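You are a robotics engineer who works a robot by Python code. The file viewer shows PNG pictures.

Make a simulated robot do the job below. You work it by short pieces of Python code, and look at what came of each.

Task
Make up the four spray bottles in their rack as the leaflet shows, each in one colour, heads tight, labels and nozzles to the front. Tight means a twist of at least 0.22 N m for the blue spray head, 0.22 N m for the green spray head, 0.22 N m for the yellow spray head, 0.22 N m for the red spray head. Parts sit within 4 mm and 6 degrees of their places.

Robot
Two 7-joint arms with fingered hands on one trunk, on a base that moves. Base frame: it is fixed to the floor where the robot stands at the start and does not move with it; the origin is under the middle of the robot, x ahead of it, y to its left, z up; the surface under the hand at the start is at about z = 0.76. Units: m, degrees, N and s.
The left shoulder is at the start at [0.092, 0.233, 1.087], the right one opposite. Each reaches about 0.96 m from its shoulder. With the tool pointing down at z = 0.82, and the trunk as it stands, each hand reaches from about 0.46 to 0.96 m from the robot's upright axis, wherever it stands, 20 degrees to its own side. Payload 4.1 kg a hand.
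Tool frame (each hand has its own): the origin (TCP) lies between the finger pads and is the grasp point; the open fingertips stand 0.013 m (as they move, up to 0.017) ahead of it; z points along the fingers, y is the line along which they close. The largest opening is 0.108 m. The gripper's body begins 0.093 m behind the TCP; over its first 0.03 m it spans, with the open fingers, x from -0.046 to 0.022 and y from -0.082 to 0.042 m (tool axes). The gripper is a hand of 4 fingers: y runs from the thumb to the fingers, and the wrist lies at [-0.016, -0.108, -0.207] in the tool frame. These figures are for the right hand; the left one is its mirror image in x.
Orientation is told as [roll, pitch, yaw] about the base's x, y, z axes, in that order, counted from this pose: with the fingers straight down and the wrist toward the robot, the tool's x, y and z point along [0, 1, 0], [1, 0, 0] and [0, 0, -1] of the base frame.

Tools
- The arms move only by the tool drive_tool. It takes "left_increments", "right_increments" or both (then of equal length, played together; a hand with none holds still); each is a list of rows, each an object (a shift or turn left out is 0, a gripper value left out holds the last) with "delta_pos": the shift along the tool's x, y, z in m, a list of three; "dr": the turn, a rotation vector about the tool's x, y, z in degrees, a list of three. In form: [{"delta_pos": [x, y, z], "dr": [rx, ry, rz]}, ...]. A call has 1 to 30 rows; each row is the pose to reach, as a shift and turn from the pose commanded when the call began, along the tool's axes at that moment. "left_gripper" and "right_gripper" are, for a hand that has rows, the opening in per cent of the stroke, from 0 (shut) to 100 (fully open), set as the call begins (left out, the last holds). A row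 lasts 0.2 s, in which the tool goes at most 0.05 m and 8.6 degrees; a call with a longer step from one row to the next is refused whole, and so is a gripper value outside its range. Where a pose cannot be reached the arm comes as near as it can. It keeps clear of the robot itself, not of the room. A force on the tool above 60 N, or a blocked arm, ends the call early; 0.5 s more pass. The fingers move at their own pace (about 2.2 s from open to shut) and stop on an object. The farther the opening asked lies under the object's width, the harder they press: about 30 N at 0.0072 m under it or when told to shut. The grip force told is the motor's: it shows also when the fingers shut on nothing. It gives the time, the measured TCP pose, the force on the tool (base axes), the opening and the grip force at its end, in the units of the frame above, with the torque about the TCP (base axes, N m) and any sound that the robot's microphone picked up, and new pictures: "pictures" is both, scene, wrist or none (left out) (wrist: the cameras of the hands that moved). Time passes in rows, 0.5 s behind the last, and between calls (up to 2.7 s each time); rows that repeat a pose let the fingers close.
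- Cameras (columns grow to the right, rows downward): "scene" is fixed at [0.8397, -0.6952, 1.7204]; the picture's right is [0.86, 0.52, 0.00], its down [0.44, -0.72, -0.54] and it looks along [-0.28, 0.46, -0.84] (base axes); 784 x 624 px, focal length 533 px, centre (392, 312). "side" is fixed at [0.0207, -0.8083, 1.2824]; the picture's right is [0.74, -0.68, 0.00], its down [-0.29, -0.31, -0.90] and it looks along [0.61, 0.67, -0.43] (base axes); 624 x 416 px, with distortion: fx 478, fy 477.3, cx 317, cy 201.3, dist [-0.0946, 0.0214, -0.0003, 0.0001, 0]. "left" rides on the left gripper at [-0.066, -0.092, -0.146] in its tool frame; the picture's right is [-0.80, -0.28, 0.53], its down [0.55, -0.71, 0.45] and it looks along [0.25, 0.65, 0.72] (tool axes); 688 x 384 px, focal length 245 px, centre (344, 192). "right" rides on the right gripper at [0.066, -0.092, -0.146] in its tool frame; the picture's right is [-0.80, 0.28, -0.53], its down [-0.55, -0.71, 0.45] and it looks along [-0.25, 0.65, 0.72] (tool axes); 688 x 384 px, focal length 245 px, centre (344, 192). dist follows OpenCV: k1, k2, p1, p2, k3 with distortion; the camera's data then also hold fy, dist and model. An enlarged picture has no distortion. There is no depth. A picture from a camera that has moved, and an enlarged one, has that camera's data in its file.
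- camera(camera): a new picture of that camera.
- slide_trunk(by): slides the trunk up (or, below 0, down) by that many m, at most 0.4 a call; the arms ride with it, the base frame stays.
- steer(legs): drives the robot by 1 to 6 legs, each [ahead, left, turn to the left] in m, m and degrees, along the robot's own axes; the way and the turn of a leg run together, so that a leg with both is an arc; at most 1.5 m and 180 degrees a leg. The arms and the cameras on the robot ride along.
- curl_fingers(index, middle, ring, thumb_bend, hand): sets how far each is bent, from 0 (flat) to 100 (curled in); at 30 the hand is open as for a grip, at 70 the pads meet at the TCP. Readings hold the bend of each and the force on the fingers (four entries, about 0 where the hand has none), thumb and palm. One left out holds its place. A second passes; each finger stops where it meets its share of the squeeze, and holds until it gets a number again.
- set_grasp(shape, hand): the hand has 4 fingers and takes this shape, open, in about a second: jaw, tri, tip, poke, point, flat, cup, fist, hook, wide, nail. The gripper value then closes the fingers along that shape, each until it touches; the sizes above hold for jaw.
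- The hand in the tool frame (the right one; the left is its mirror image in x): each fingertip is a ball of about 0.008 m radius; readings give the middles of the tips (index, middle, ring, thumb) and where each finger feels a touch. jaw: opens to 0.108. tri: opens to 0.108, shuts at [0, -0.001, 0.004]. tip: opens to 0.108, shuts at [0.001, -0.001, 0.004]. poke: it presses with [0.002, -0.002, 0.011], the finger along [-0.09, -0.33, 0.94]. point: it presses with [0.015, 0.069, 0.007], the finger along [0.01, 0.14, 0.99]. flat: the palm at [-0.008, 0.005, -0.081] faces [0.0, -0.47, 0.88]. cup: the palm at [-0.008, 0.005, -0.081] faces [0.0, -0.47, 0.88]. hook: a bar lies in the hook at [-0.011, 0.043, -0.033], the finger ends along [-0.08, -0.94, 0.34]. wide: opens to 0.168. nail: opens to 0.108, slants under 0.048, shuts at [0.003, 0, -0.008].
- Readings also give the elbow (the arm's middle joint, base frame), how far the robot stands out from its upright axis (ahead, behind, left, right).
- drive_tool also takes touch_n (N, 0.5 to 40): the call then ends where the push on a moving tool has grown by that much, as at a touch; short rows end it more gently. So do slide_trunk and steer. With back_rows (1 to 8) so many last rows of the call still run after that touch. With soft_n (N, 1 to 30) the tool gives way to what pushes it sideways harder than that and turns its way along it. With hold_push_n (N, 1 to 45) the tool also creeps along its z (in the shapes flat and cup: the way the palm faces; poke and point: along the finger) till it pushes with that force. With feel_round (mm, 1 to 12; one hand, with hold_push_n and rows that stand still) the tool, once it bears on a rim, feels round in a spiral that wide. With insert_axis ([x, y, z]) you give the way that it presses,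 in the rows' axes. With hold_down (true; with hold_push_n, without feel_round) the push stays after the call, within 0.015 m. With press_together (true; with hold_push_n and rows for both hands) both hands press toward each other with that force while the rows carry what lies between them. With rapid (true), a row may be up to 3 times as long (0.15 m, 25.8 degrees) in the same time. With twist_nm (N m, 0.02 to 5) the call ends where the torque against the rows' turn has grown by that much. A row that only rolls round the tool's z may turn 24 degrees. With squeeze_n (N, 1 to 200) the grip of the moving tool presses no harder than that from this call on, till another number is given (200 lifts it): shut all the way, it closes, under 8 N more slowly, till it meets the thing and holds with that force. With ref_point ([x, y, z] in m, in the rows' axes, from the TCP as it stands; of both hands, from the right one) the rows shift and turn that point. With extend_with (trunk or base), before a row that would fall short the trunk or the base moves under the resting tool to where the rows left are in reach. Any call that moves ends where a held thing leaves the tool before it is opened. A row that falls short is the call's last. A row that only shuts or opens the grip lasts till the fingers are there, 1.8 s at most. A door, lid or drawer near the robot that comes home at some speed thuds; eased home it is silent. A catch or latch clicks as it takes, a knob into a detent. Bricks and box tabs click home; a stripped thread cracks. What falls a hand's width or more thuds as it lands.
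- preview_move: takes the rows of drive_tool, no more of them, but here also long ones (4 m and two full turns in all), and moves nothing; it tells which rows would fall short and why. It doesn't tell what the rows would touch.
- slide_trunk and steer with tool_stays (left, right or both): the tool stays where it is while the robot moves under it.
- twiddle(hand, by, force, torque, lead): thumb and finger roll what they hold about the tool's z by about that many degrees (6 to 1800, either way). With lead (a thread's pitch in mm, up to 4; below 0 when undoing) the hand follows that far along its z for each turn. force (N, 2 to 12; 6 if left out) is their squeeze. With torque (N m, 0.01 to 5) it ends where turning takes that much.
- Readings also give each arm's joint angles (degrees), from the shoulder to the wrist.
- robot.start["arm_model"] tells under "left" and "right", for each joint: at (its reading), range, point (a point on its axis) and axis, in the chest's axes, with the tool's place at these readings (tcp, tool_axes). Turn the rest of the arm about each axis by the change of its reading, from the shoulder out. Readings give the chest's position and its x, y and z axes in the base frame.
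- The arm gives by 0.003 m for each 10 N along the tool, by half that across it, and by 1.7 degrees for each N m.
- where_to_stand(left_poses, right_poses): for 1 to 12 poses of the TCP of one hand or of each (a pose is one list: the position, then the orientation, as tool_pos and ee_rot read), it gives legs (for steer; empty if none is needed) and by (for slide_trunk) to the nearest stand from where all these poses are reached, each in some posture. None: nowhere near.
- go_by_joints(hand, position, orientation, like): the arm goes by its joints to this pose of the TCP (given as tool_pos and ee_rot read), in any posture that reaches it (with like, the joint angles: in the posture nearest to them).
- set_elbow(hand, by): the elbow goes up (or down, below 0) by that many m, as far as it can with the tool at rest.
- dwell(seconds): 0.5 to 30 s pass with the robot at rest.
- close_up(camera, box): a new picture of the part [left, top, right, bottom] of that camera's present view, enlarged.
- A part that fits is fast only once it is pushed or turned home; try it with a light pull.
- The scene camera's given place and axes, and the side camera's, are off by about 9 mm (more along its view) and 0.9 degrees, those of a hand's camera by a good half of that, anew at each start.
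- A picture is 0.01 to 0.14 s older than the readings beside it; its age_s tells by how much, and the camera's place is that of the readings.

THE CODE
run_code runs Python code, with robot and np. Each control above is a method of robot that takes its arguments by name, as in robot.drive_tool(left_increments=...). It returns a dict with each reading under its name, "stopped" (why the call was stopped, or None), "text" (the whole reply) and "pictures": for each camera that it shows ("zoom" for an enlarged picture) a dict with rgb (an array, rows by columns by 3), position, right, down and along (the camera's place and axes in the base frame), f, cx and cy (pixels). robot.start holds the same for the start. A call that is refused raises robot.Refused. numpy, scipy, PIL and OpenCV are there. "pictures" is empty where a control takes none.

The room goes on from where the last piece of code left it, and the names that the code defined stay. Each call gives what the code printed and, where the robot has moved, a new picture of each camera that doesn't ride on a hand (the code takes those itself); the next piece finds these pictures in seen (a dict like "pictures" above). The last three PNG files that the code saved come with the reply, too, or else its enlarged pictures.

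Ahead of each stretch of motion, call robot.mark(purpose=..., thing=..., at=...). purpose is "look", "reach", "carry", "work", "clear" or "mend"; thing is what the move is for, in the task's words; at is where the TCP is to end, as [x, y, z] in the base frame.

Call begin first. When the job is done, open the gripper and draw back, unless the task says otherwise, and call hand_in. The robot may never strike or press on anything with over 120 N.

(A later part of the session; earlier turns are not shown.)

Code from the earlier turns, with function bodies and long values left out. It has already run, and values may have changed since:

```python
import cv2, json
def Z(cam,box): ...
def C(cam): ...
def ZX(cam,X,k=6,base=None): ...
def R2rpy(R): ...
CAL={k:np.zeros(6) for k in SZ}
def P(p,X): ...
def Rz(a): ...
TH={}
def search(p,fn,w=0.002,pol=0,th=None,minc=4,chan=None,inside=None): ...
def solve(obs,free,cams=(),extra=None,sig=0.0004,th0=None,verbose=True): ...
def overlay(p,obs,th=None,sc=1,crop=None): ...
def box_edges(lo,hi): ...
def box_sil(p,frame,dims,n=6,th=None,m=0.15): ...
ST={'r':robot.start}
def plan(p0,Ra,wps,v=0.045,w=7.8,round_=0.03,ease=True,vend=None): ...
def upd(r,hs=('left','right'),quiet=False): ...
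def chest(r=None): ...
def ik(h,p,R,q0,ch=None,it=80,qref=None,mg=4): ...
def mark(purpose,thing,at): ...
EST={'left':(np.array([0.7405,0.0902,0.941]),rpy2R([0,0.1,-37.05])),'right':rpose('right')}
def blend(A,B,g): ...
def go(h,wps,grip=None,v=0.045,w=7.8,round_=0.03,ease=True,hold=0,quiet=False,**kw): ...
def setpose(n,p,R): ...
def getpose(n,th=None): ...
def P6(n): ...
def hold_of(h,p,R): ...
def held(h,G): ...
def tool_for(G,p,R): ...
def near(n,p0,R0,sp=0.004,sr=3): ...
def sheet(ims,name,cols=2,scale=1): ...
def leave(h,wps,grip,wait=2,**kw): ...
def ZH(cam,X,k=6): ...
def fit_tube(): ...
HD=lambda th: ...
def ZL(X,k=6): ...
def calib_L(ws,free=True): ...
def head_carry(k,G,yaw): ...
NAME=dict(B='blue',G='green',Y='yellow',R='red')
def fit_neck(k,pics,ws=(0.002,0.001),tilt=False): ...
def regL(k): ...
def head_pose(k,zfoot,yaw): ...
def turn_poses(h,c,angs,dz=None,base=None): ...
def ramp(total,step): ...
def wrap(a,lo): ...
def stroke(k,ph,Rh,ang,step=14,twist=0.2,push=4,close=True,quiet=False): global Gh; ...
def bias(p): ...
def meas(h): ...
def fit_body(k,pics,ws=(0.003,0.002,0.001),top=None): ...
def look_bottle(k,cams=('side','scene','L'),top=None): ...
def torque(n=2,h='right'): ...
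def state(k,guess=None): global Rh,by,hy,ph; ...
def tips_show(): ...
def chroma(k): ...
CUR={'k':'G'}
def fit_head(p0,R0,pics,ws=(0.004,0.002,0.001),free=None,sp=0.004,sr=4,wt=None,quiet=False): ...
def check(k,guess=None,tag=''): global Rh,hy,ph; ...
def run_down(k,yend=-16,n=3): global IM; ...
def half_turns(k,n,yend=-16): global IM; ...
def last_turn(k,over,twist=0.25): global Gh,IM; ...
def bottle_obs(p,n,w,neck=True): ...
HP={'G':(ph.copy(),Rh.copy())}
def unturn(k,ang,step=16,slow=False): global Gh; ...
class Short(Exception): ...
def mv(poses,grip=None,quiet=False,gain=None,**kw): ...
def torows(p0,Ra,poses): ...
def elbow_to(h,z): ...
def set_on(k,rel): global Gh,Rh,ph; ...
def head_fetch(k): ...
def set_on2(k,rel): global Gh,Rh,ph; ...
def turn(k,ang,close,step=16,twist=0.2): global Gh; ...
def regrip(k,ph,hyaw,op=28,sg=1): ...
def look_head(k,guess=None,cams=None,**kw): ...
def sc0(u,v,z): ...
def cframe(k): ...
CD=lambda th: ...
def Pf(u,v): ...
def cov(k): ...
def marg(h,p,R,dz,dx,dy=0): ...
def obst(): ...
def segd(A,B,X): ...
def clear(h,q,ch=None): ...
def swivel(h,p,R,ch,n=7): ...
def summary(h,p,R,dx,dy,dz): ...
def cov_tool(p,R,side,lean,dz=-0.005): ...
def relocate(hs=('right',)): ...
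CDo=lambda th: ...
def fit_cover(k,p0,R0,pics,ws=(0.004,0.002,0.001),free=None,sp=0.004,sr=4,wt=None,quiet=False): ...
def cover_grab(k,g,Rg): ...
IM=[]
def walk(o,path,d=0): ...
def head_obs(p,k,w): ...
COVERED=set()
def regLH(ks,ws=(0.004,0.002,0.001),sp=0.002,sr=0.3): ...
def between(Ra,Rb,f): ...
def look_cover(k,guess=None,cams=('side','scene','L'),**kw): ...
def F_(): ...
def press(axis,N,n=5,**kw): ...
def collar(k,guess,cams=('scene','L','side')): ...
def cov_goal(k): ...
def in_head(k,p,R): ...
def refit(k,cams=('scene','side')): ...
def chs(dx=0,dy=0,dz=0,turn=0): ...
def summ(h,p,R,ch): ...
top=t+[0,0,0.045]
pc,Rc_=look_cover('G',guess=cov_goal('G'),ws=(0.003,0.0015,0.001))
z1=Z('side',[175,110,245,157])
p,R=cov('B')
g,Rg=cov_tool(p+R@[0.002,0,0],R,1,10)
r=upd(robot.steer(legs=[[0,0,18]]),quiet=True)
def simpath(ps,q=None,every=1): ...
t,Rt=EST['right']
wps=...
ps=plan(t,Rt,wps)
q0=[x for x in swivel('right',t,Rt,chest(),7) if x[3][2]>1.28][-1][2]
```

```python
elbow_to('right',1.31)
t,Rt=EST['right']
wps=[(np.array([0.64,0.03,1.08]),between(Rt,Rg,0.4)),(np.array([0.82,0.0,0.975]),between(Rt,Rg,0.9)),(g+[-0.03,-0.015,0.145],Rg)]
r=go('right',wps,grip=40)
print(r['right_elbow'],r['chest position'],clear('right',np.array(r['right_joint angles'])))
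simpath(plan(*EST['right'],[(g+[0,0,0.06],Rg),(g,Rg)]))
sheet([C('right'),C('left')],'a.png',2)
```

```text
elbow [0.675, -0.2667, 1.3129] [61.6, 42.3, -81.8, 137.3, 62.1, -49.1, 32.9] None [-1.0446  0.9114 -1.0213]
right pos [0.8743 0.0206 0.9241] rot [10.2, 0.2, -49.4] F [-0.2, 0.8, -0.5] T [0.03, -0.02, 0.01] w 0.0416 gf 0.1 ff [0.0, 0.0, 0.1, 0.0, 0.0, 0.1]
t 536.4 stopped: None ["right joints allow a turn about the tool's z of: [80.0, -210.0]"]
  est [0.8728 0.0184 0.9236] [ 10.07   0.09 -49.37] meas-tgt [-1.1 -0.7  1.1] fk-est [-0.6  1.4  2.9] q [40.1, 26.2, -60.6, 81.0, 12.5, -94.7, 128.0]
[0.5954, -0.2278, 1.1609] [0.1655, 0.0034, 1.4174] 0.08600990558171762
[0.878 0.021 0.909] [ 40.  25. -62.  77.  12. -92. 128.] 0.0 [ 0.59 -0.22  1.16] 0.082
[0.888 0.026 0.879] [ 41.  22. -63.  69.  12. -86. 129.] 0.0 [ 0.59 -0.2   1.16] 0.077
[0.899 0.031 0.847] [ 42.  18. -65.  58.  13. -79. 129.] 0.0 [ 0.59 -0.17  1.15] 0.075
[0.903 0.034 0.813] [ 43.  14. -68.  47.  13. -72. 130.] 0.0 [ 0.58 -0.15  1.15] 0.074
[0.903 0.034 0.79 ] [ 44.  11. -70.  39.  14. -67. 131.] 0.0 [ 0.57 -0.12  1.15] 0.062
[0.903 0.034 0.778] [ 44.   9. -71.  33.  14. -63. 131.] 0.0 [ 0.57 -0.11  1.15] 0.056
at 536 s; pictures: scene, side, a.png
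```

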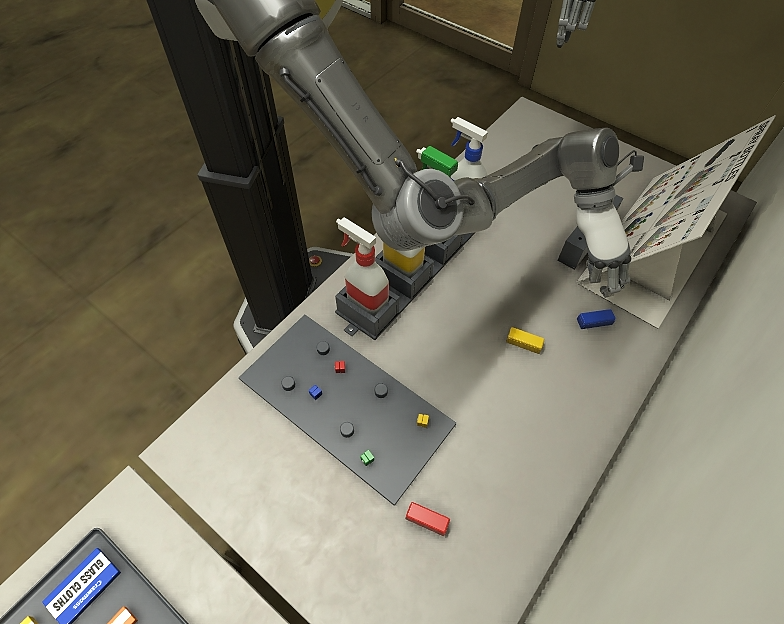

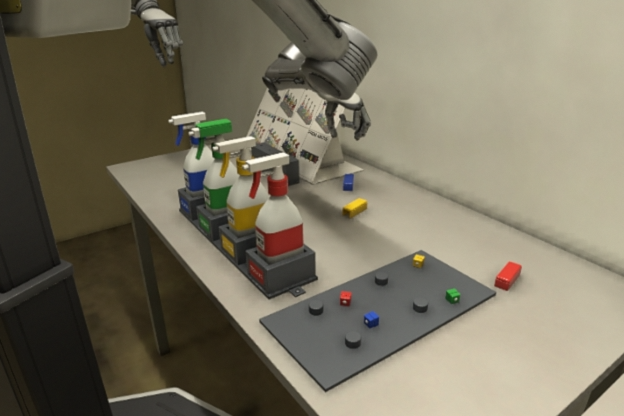

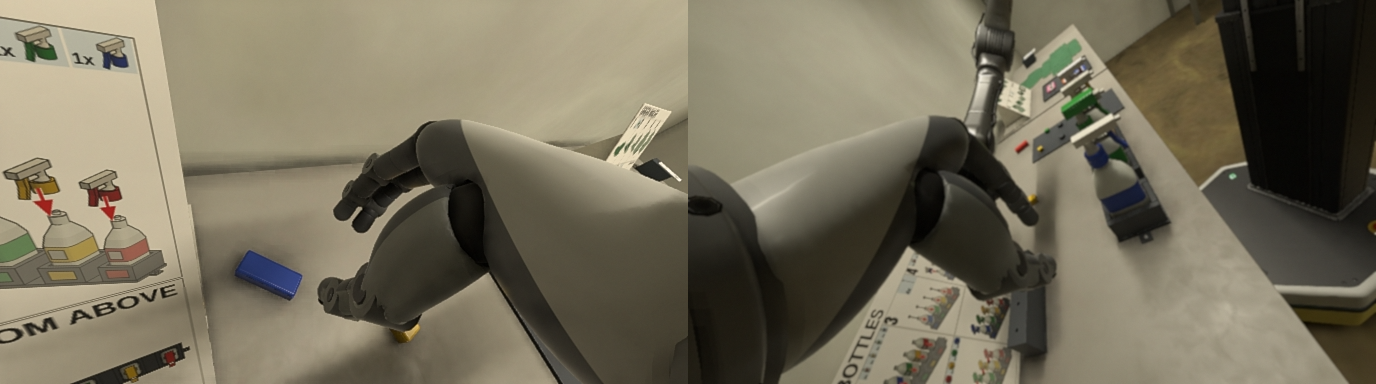

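```python
r=go('right',[(g+[0,0,0.07],Rg),(g+[0,0,0.03],Rg)])
print(r['right_elbow'],clear('right',np.array(r['right_joint angles'])))
IM.clear(); CUR['k']='B'
a=ZX('scene',np.array([0.88,0.08,0.88]),3); b=ZX('side',np.array([0.88,0.05,0.83]),4); c=ZH('right',p+[0,0,-0.01],3)
pp,RRr=fit_cover('B',p,R,[c],free=['o_x','o_y','o_yaw'])
fit_cover('B',p,R,[ZX('side',p,6)],free=['o_x','o_y','o_yaw'])
sheet([a,b,c]+IM,'a.png',3,0.8)
```

```text
right pos [0.9034 0.0356 0.8082] rot [10.0, -0.4, -49.4] F [0.2, 0.0, -1.3] T [-0.01, -0.01, -0.02] w 0.0416 gf 0.2 ff [0.1, 0.0, 0.1, 0.0, 0.0, 0.0]
t 538.4 stopped: None ["right joints allow a turn about the tool's z of: [20.0, -130.0]"]
  est [0.9026 0.0336 0.8081] [  9.99  -0.18 -49.36] meas-tgt [-1.4 -0.4 -0. ] fk-est [0.3 1.4 2.9] q [43.1, 13.6, -67.7, 46.3, 12.4, -72.1, 130.4]
[0.5778, -0.1405, 1.1497] 0.07073171188712946
n 17 median |e| mm 0.106 p90 0.167
cover [0.9043 0.0344 0.7831] rpy [   0.      0.   -139.56] vs guess [-0.4 -1.7  0. ]
n 30 median |e| mm 0.182 p90 0.717
cover [0.9049 0.0368 0.7831] rpy [   0.      0.   -139.05] vs guess [0.1 0.6 0. ]
at 538 s; pictures: scene, side, a.png
```

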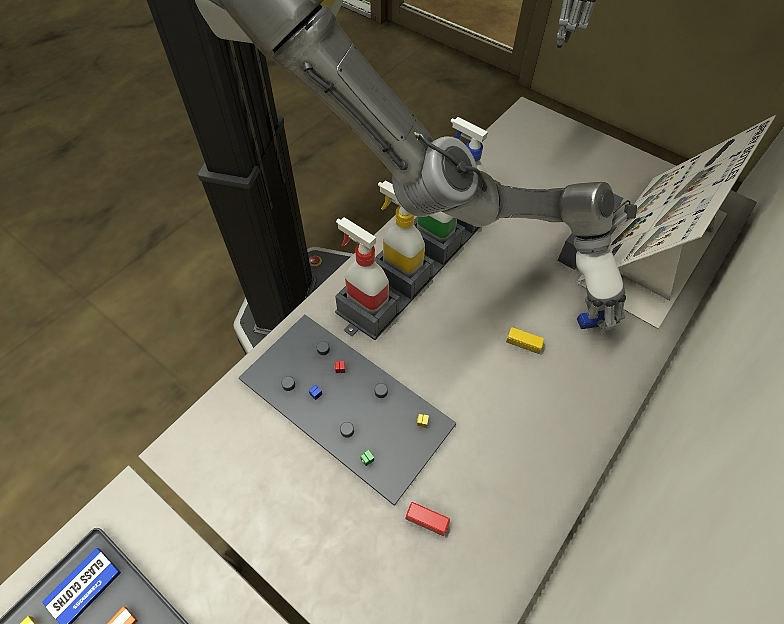

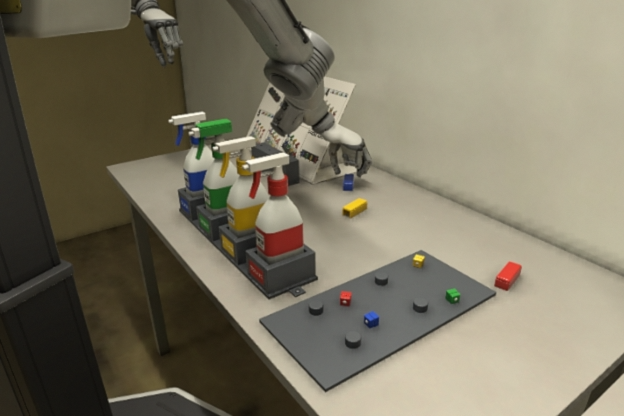

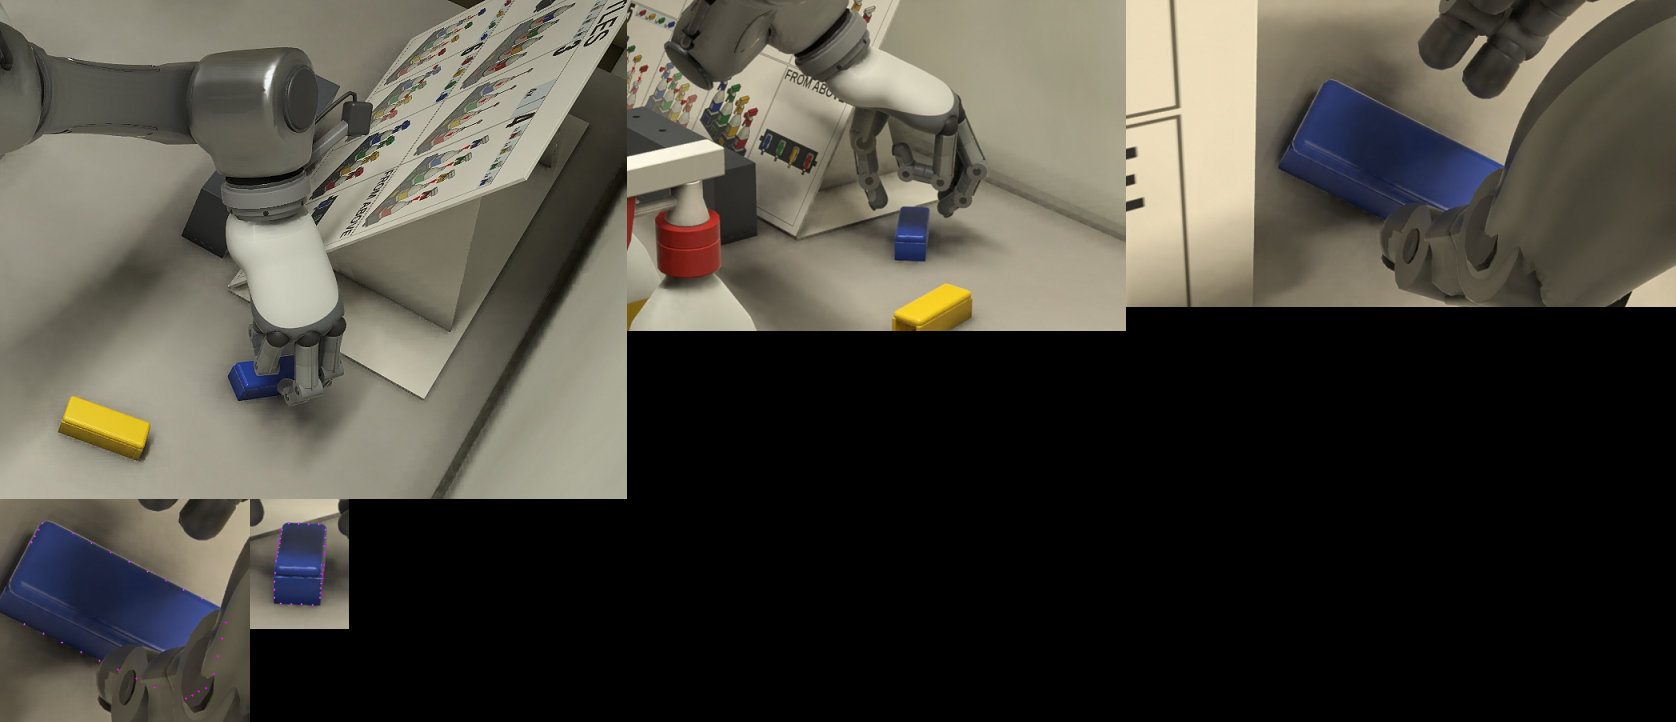

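```python
pm=(p+pp)/2; g,_=cov_tool(pm+R@[0.002,0,0],R,1,10,dz=-0.0045)
r=go('right',[(g,EST['right'][1])],v=0.02)
print(r['right_elbow'],clear('right',np.array(r['right_joint angles'])))
IM.clear(); pp,RRr=fit_cover('B',p,R,[ZX('side',p,6)],free=['o_x','o_y','o_yaw'])
assert np.linalg.norm(pp-p)<0.003
ok=cover_grab('B',g,Rg); print(ok)
a=ZX('scene',p,6); b=ZX('side',p,6); c=ZH('right',p+R@[-0.01,0,-0.01],3)
pp,RRr=fit_cover('B',p,R,[a,b],ws=(0.003,0.0015,0.001))
Gc=hold_of('right',pp,RRr); print(Gc[0])
sheet([a,b,c]+IM,'a.png',3,0.8)
```

```text
right pos [0.9041 0.0344 0.777 ] rot [10.0, -0.2, -49.4] F [0.2, 0.2, 0.1] T [0.01, 0.02, 0.0] w 0.0416 gf 0.1 ff [0.0, 0.1, 0.0, 0.1, 0.0, 0.0]
t 539.7 stopped: None ["right joints allow a turn about the tool's z of: [10.0, -120.0]"]
  est [0.903  0.0329 0.7785] [  9.98  -0.2  -49.35] meas-tgt [-0.1  0.  -1. ] fk-est [-0.3  2.6  2.1] q [43.8, 8.6, -69.7, 34.1, 13.1, -64.3, 131.0]
[0.5687, -0.1101, 1.1491] 0.05464591777653982
n 22 median |e| mm 0.363 p90 0.796
cover [0.9049 0.0368 0.7831] rpy [   0.      0.   -139.09] vs guess [0.2 0.6 0. ]
  tips [[0.0096, 0.0187, 0.0042], [-0.0094, 0.0183, 0.0035], [-0.001, -0.0189, 0.0028]] ff [10.2, 8.6, 0.0, 0.1, 18.8, 0.0] T [0.0, 0.01, 0.03] F [0.4, -1.7, -0.5]
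0.0213 [[0.0102, 0.0132, 0.0036], [-0.0098, 0.0134, 0.0038], None, [-0.0012, -0.0141, 0.0032]]
True
n 31 median |e| mm 0.160 p90 0.528
cover [0.9053 0.0365 0.7832] rpy [  -2.94   -1.79 -138.8 ] vs guess [0.6 0.3 0.1]
[ 0.0048 -0.0012 -0.004 ]
at 542 s; pictures: scene, side, a.png
```

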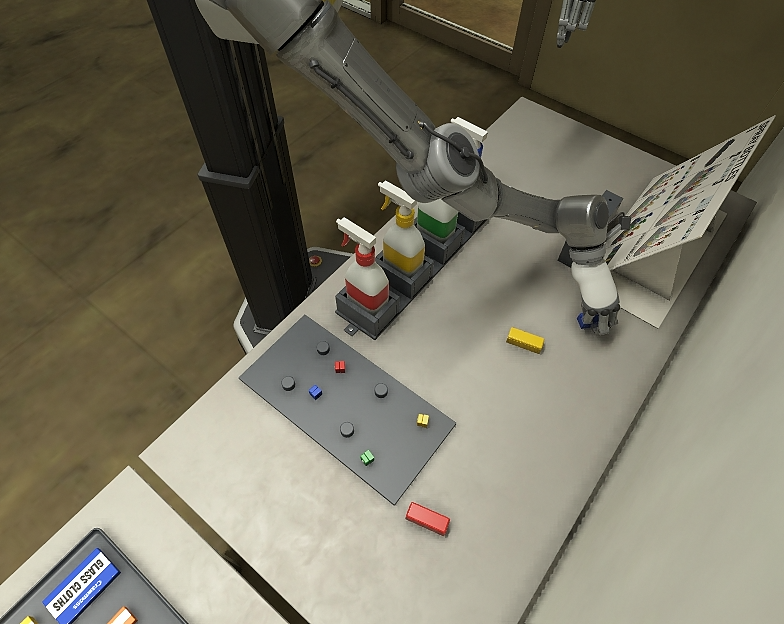

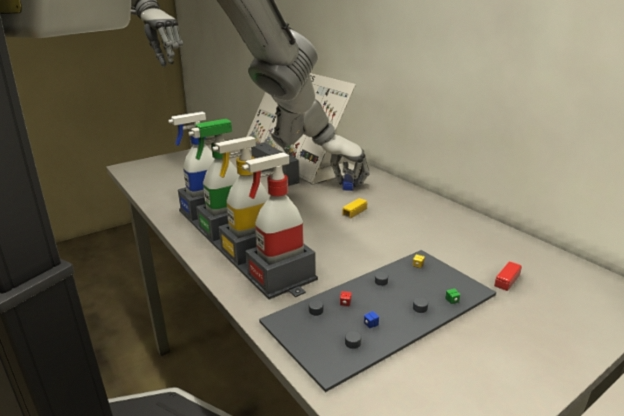

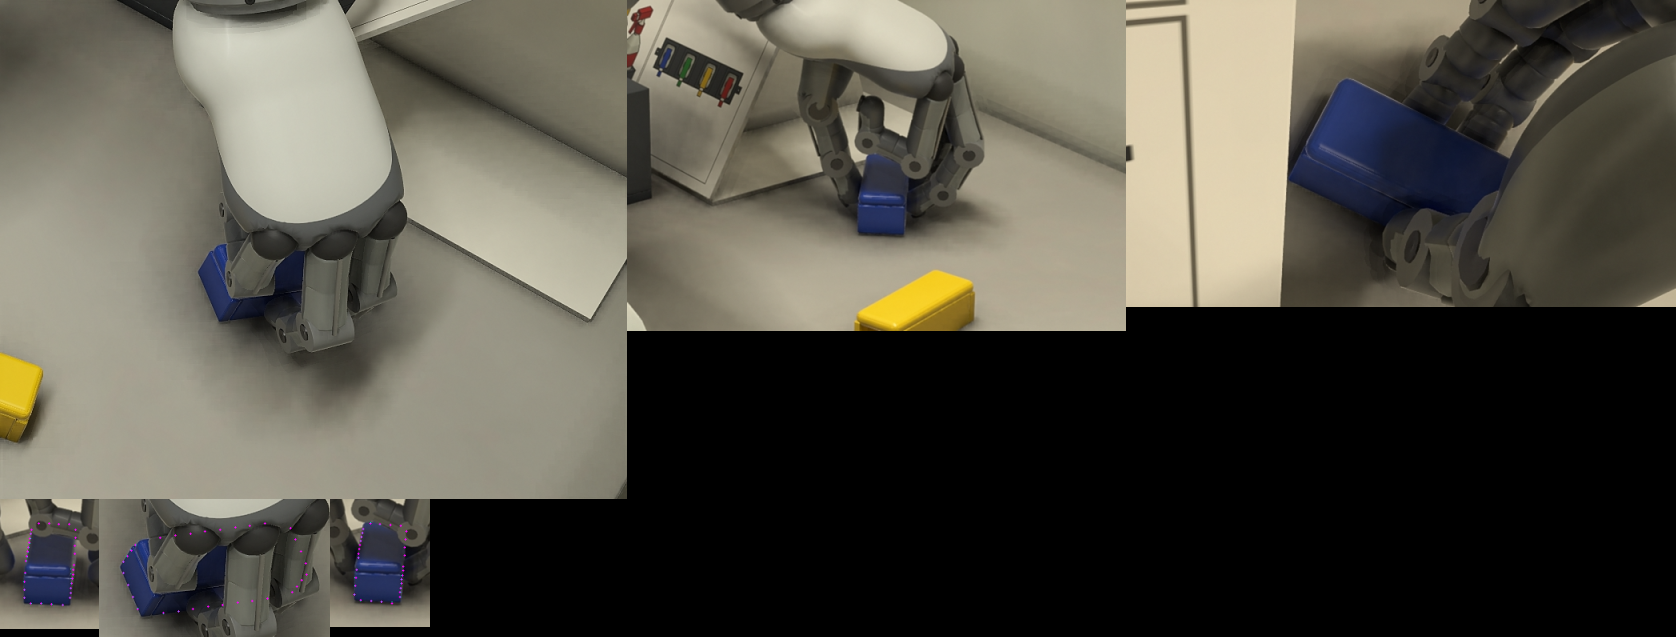

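```python
Gc=hold_of('right',pp,Rz(-139.2)); IM.clear()
def ZLk(k): return {'B':4.5,'G':6}.get(k,6)
def regLH(ks,ws=(0.004,0.002,0.001),sp=0.002,sr=0.3):
    ps={k:ZL(HP[k][0]+[-.015,0,-.035],ZLk(k)) for k in ks}; c0=CAL['L'].copy()
    for w in ws:
        O=[o for k in ks for o in head_obs(ps[k],k,w) if len(o['idx'])]
        solve(O,[],['L'],lambda th,cal:list((cal['L'][:3]-c0[:3])/sp)+list((cal['L'][3:]-c0[3:])/np.radians(sr)),verbose=w==ws[-1])
    print('L moved',((CAL['L']-c0)[:3]*1000).round(2),np.degrees((CAL['L']-c0)[3:]).round(2)); IM.extend([overlay(q,O,crop=30) for q in ps.values()])
def look_cover(k,guess=None,cams=('side','scene','L'),**kw):
    g=guess or held('right',Gc); c=g[0]+[0,0,-0.015]
    pics=[ZL(c,ZLk(k)) if cam=='L' else ZH('right',c,3) if cam=='right' else ZX(cam,c) for cam in cams]
    ST['pics']=pics
    return fit_cover(k,*g,pics,**kw)
regLH('BG',ws=(0.006,0.003,0.002,0.001)); sheet(IM,'a.png',2,2)
pg,Rgo=cov_goal('B'); T,RT=tool_for(Gc,pg+[0,0,0.023],Rgo); print(T,R2rpy(RT))
t,Rt=EST['right']
wps=[(t+[0,0,0.05],Rt),(np.array([0.83,0.0,0.97]),between(Rt,RT,0.1)),(np.array([0.68,0.07,1.075]),between(Rt,RT,0.6)),(T+[0.01,0,0.035],RT),(T,RT)]
ps=plan(t,Rt,wps); print(len(ps)); print(robot.preview_move(right_increments=torows(t,Rt,ps))['text'][:300]); simpath(ps,every=2)
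```

```text
n 94 median |e| mm 0.188 p90 0.679
L moved [-1.32  2.86 -0.32] [ 0.4   0.36 -0.55]
[0.522  0.1651 1.0359] [ 9.9775 -0.203  82.0465]
23
every row is in reach
right fingertips at the last pose, as now bent (base frame): [[0.515, 0.186, 1.034], [0.535, 0.184, 1.03], [0.56, 0.155, 1.099], [0.521, 0.148, 1.032]]
[0.903 0.033 0.798] [ 43.  12. -68.  42.  12. -69. 130.] 0.0 [ 0.58 -0.13  1.15] 0.064
[0.879 0.022 0.875] [ 39.  24. -64.  72.  11. -84. 127.] 0.0 [ 0.59 -0.22  1.15] 0.072
[0.84  0.005 0.95 ] [ 37.  34. -62.  96.  11. -94. 122.] 0.0 [ 0.59 -0.28  1.17] 0.103
[0.804 0.012 0.988] [ 36.  39. -63. 109.  11. -94. 115.] 0.0 [ 0.59 -0.32  1.18] 0.132
[0.77  0.028 1.012] [ 37.  44. -65. 118.  12. -89. 107.] 0.0 [ 0.59 -0.34  1.2 ] 0.149
[0.735 0.044 1.036] [ 38.  47. -67. 125.  14. -83.  98.] 0.0 [ 0.6  -0.35  1.22] 0.154
[0.701 0.06  1.06 ] [ 40.  51. -69. 131.  18. -77.  89.] 0.0 [ 0.61 -0.37  1.24] 0.165
[0.663 0.081 1.075] [ 43.  52. -71. 134.  22. -71.  80.] 0.0 [ 0.62 -0.36  1.26] 0.169
[0.621 0.108 1.073] [ 46.  50. -75. 135.  25. -65.  70.] 0.0 [ 0.63 -0.35  1.26] 0.159
[0.578 0.135 1.072] [ 51.  47. -79. 135.  31. -59.  60.] 0.0 [ 0.64 -0.32  1.27] 0.152
[0.537 0.161 1.066] [ 55.  43. -83. 134.  36. -54.  51.] 0.0 [ 0.66 -0.28  1.27] 0.146
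[0.522 0.165 1.036] [ 52.  41. -85. 132.  33. -53.  49.] 0.0 [ 0.65 -0.28  1.25] 0.116
at 542 s; pictures: scene, side, a.png
```

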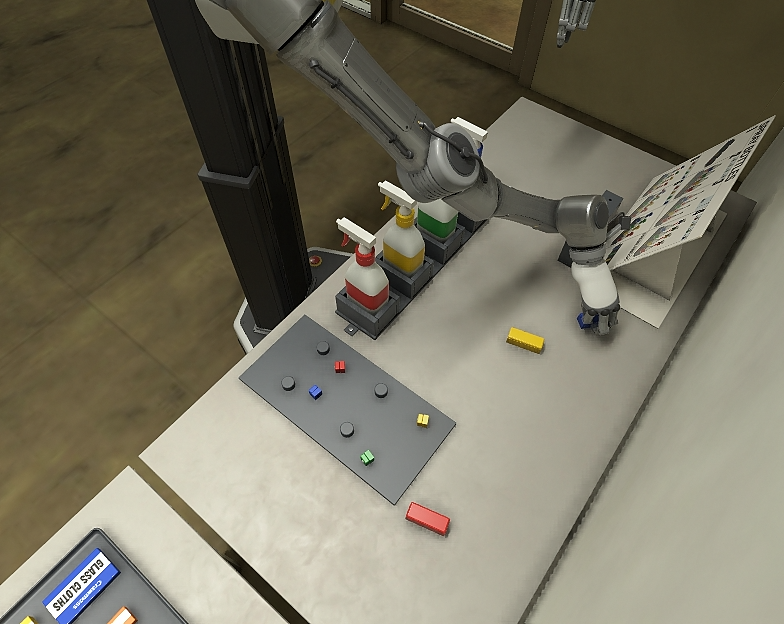

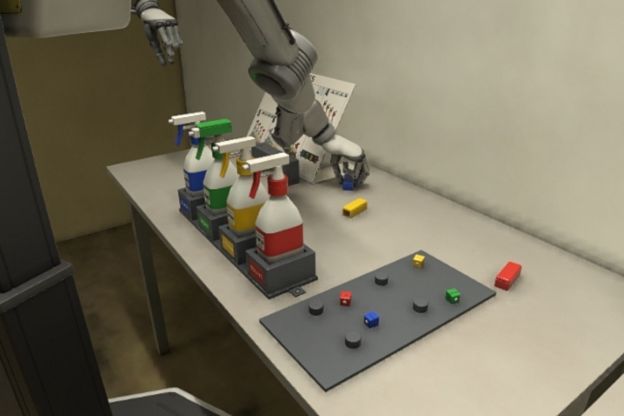

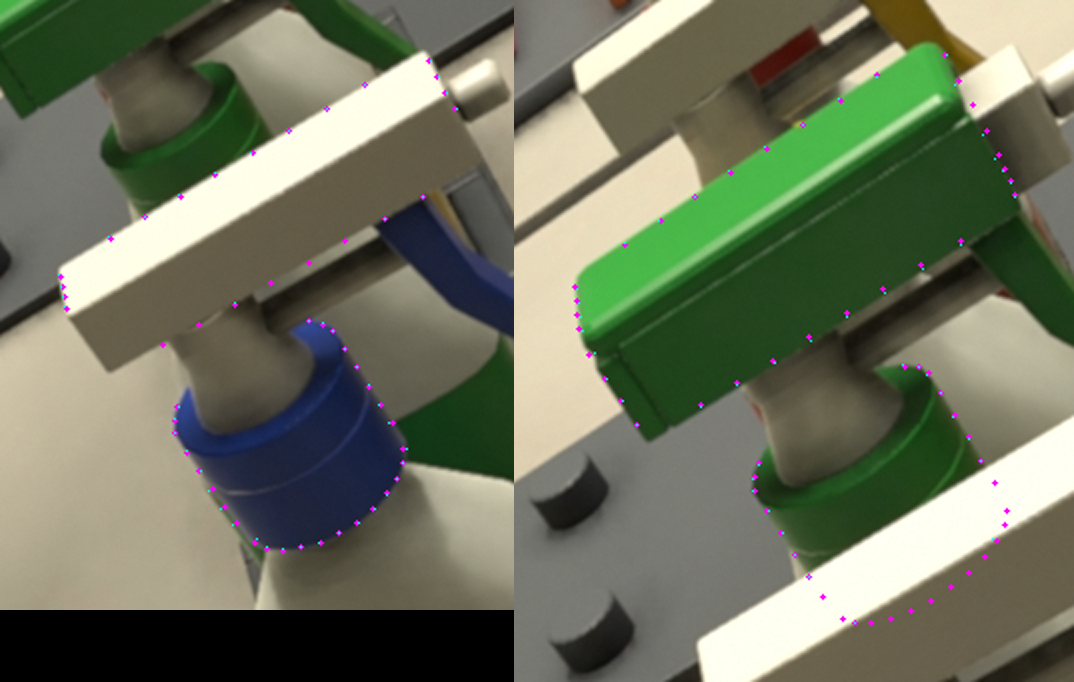

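```python
mark('carry','blue cover',tool_for(Gc,pg,Rgo)[0])
r=mv({'right':ps})
tips_show(); IM.clear()
pc,Rc_=look_cover('B',cams=('side','L')); in_head('B',pc,Rc_)
c=ZH('right',pc+Rc_@[-0.02,0,-0.02],2.6); s_=ZX('scene',pc,6)
sheet(ST['pics']+[c,s_]+IM,'a.png',3,0.8)
```

```text
right pos [0.5229 0.1669 1.0354] rot [10.1, -0.3, 81.9] F [0.1, 0.3, 0.6] T [0.01, 0.02, -0.03] w 0.0208 gf 19.5 ff [9.5, 8.8, 0.0, 0.1, 18.5, 0.1]
t 547.4 stopped: None ["right joints allow a turn about the tool's z of: [70.0, -40.0]"]
  est [0.5223 0.165  1.0358] [10.01 -0.25 82.01] meas-tgt [ 0.8 -0.2 -0.4] fk-est [ 0.3  2.3 -0. ] q [52.3, 40.2, -85.0, 131.4, 33.3, -53.4, 48.5]
  tips [[0.0096, 0.0179, 0.0041], [-0.0092, 0.0181, 0.0037], [-0.001, -0.0189, 0.0028]] ff [9.5, 8.8, 0.0, 0.1, 18.5, 0.1] T [0.01, 0.02, -0.03] F [0.1, 0.3, 0.6]
n 37 median |e| mm 0.173 p90 0.545
cover [0.5207 0.1662 1.0417] rpy [ 2.6  -0.44 -7.73] vs guess [2.5 1.8 1.2]
cover vs goal mm [ 2.64  2.08 24.  ] rpy [ 2.6  -0.44  0.08] foot [2.8  3.08 8.32]
at 547 s; pictures: scene, side, a.png
```

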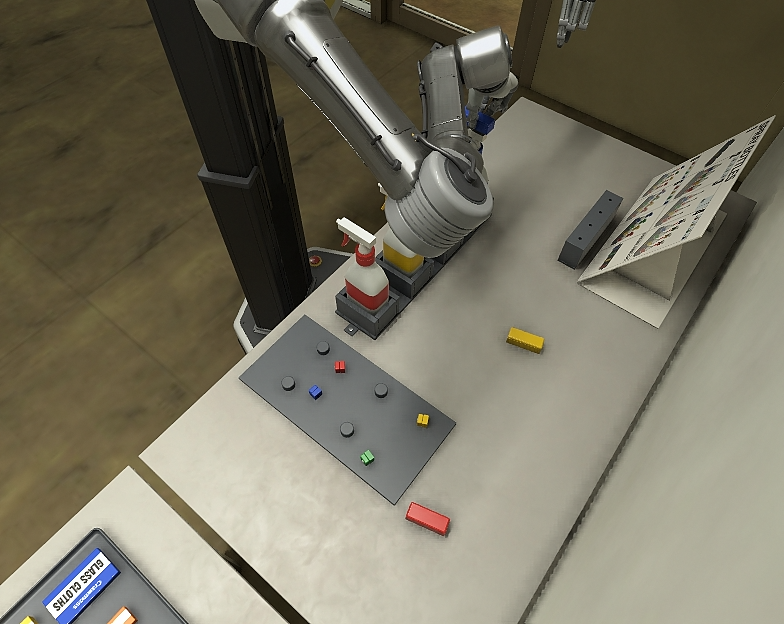

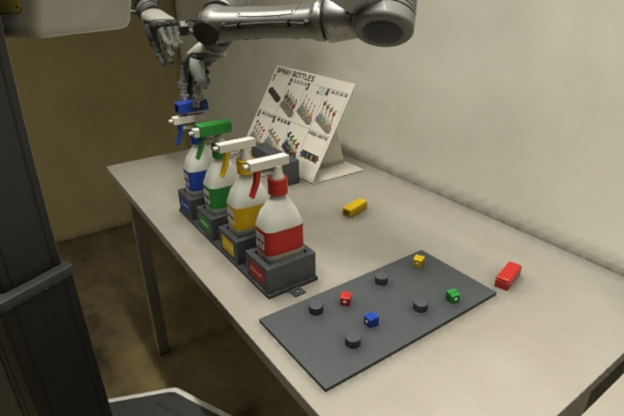

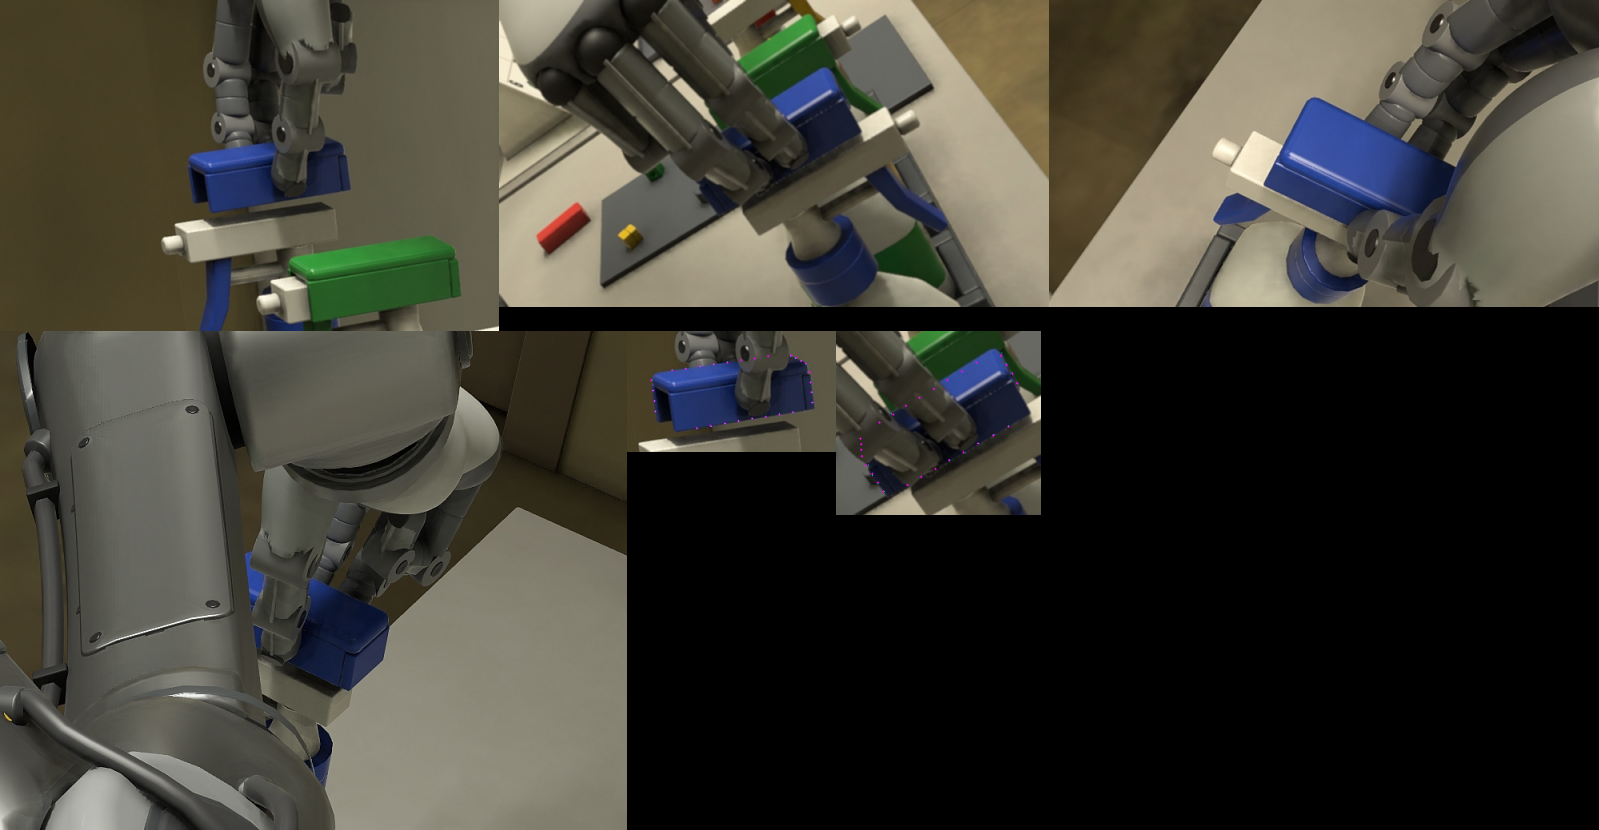

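```python
IM.clear()
regLH('BG',ws=(0.0015,0.001),sp=0.0007,sr=0.1)
pc,Rc_=look_cover('B',guess=(pc,Rc_),ws=(0.002,0.001)); in_head('B',pc,Rc_)
sheet(IM,'a.png',3,2)
```

```text
n 57 median |e| mm 0.194 p90 0.743
L moved [-0.26 -0.24  0.14] [-0.02  0.03  0.03]
n 55 median |e| mm 0.230 p90 0.597
cover [0.5206 0.1657 1.0416] rpy [ 1.78 -0.25 -9.4 ] vs guess [-0.  -0.5 -0.1]
cover vs goal mm [ 2.66  1.56 23.91] rpy [ 1.78 -0.25 -1.6 ] foot [2.77 2.24 8.23]
at 547 s; pictures: a.png
```

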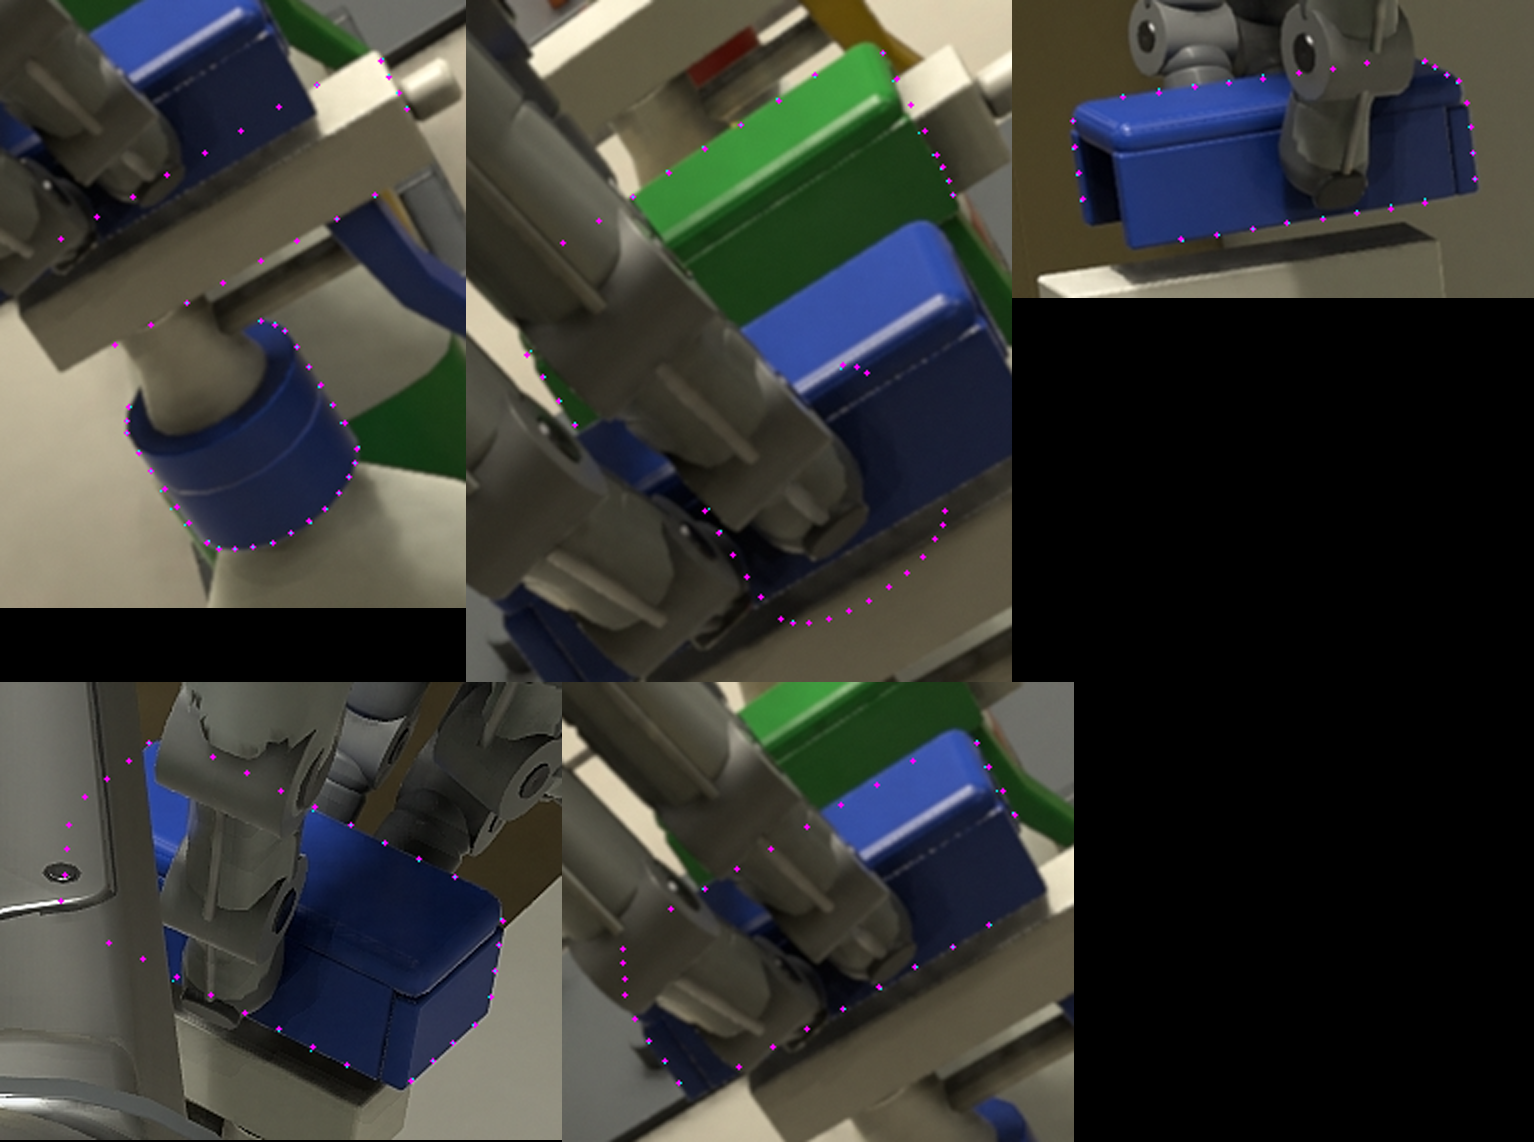

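```python
def cov_edges(p,k,n,w,s=0.0003):
    fs,c=box_sil(p,lambda th:getpose(n,th),CDo,4,m=0.15); O=[]
    for fn,(ax,ss) in fs:
        if ax==1 and ss==(0,0): continue
        o=search(p,fn,w,1,chan=chroma(k),inside=c,minc=5); o['s']=s; O.append(o)
    return O
def look_cover2(k,guess,cams=('side','scene','L'),ws=(0.002,0.001,0.0007)):
    c=guess[0]+[0,0,-0.015]; pics=[ZL(c,ZLk(k)) if cam=='L' else ZX(cam,c) for cam in cams]
    pr=ZH('right',guess[0]+guess[1]@[-0.02,0,-0.02],2.6); pr['cam']='R2'; CAL['R2']=CAL['right'].copy(); c0=CAL['R2'].copy()
    setpose('o',*guess); nr=near('o',*guess,0.003,3)
    for w in(0.004,)+ws:
        O=[o for p in pics for o in cov_edges(p,k,'o',min(w,ws[0]))]+cov_edges(pr,k,'o',w,0.0002)
        solve([o for o in O if len(o['idx'])],P6('o'),['R2'],lambda th,cal:nr(th,cal)+list((cal['R2'][:3]-c0[:3])/0.002)+list((cal['R2'][3:]-c0[3:])/np.radians(0.3)),verbose=w==ws[-1])
    p,R=getpose('o'); IM.extend([overlay(q,O,crop=30) for q in pics]); im=overlay(pr,O)
    hp,hR=HP[k]; lo,hi=map(np.array,HD(TH))
    for ax,ot,ss in box_edges(lo,hi):
        A=lo.copy()
        for i,s in zip(ot,ss): A[i]=(lo,hi)[s][i]
        B=A.copy(); B[ax]=hi[ax]
        for u,v in P(pr,hp+np.linspace(A,B,12)@hR.T): cv2.circle(im,(int(u),int(v)),1,(255,0,0),-1)
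    IM.append(im); ST['pics']=pics+[pr]; print('R2',((CAL['R2']-c0)[:3]*1000).round(1),np.degrees((CAL['R2']-c0)[3:]).round(2))
    in_head(k,p,R); return p,R
IM.clear(); pc,Rc_=look_cover2('B',(pc,Rc_))
sheet([IM[-1]],'a.png',1,2); sheet(IM[:3],'b.png',3,2)
```

```text
n 76 median |e| mm 0.163 p90 0.465
R2 [ 1.1 -0.4  1. ] [0.02 0.06 0.44]
cover vs goal mm [ 2.63  1.54 23.93] rpy [ 0.73 -0.24 -0.49] foot [2.72 1.82 8.23]
at 547 s; pictures: a.png, b.png
```

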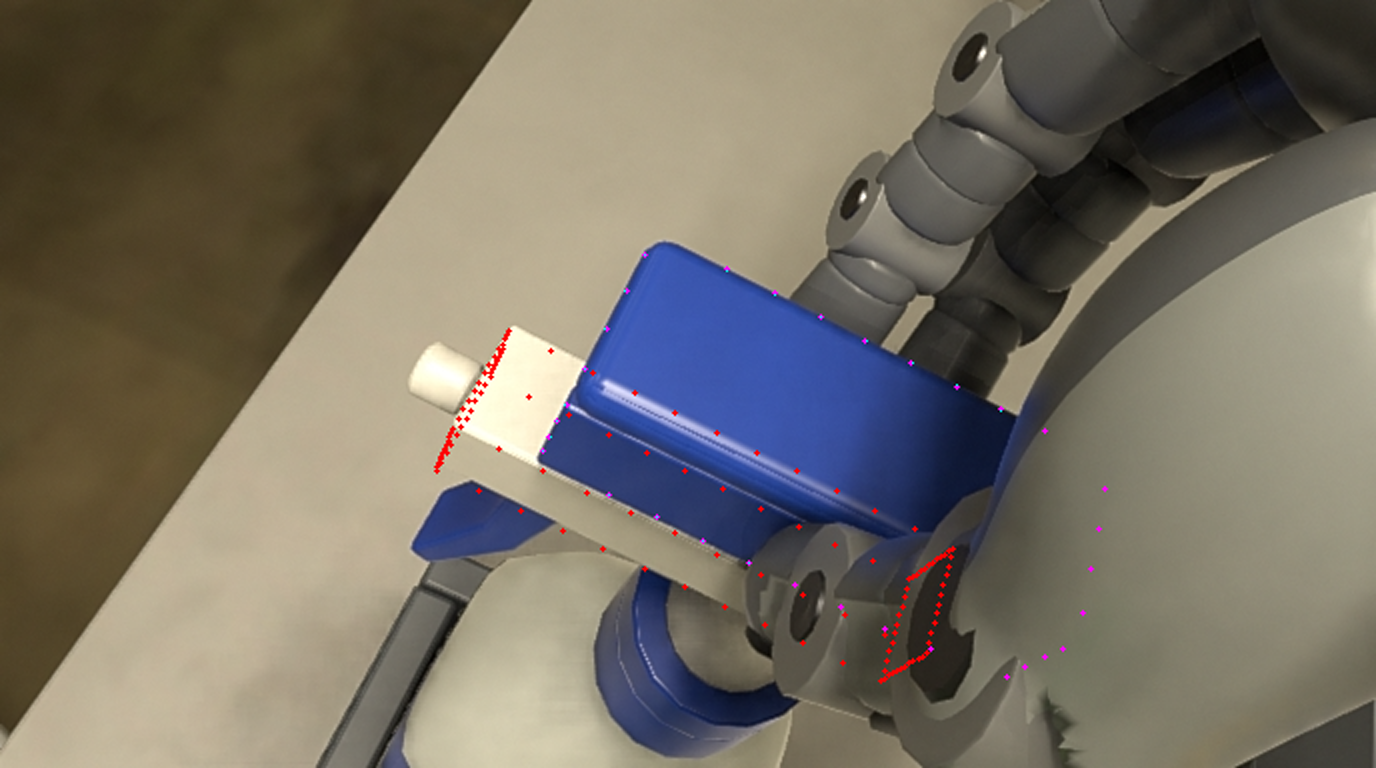

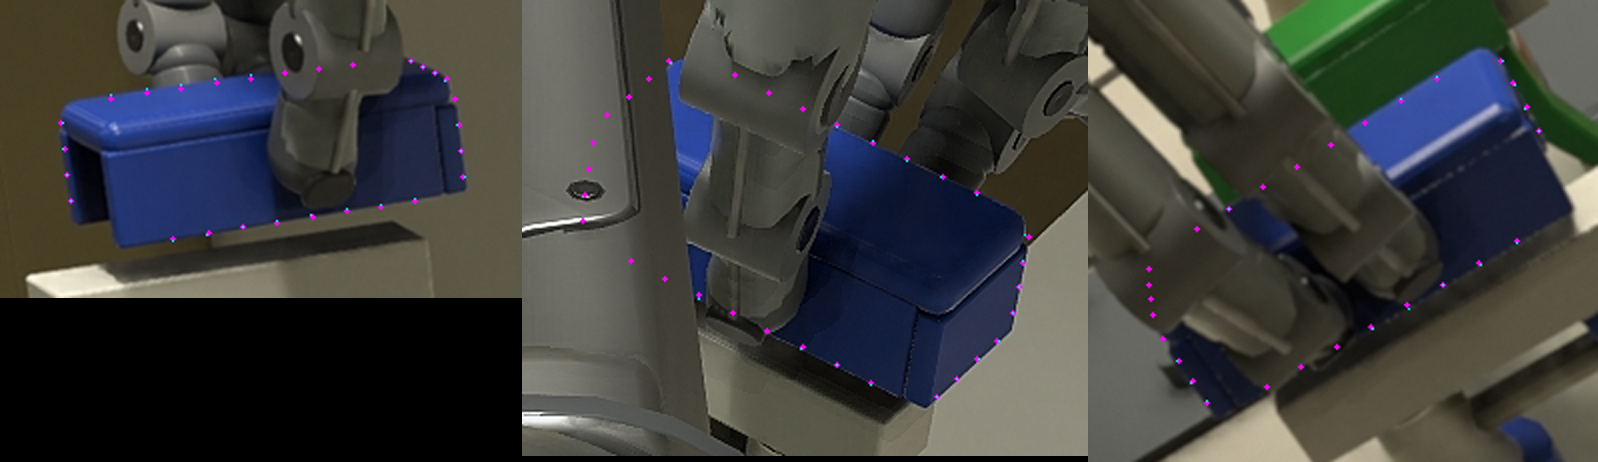

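```python
def seat(k,pc,Rc_,Rn=None):
    pg,Rgo=cov_goal(k); t,Rt=EST['right']
    foot=pc+Rc_@[0,0,-0.018]; Q=np.eye(3) if Rn is None else Rn@Rc_.T
    cor=pg+Rgo@[0.0003,0,0]-foot; cor[2]=0; dz=pc[2]-pg[2]
    t2=foot+Q@(t-foot)+cor; R2=Q@Rt
    mark('work',NAME[k]+' cover',t2-[0,0,dz])
    hs=[dz-0.001,max(dz-0.003,0.0185),0.017,0.014,0.011,0.008,0.005,0.003,0.001,-0.0005,-0.002,-0.0035]
    ps=[blend((t-[0,0,0.001],Rt),(t2-[0,0,0.001],R2),0.6)]+[(t2-[0,0,dz-h],R2) for h in hs[1:]]
    r=mv({'right':ps},touch_n=6); tips_show()
    return pc+cor+EST['right'][0]-t2,Q@Rc_
print(NAME)
gs=seat('B',pc,Rc_)
IM.clear(); pc,Rc_=look_cover('B',guess=gs,ws=(0.003,0.0015,0.001)); in_head('B',pc,Rc_)
sheet(ST['pics']+IM,'a.png',3,0.8)
```

```text
{'B': 'blue', 'G': 'green', 'Y': 'yellow', 'R': 'red'}
right pos [0.5208 0.1654 1.0116] rot [10.2, -0.4, 81.9] F [0.6, 0.8, 0.6] T [0.03, -0.01, 0.01] w 0.0208 gf 19.9 ff [10.0, 9.1, 0.1, 0.0, 18.8, 0.0]
t 550.6 stopped: stopped in row 12 (right hand): the force on the tool changed by as much as was asked; the commanded pose now lies on the row's line, as far along as the tool got ["right joints allow a turn about the tool's z of: [70.0, -40.0]", 'heard: snap', "stopped in row 12 (right hand): the force on the tool changed by as much as was asked; the commanded pose now lies on the row's line, as far along as the tool got"]
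  est [0.5184 0.1633 1.0118] [10.16 -0.42 81.94] meas-tgt [-0.6  0.3  3.4] fk-est [-0.  2.  0.] q [49.5, 39.4, -86.0, 129.3, 30.7, -52.1, 47.4]
SOUND ['heard: snap']
  tips [[0.0096, 0.0179, 0.0041], [-0.0092, 0.0181, 0.0037], [-0.001, -0.0189, 0.0028]] ff [10.0, 9.1, 0.1, 0.0, 18.8, 0.0] T [0.03, -0.01, 0.01] F [0.6, 0.8, 0.6]
n 55 median |e| mm 0.228 p90 0.733
cover [0.5171 0.1635 1.018 ] rpy [ 1.71  0.21 -7.19] vs guess [ 0.5 -0.4  0.3]
cover vs goal mm [-0.51 -1.02  0.33] rpy [1.71 0.21 0.61] foot [ -0.59  -0.36 -15.36]
at 551 s; pictures: scene, side, a.png
```

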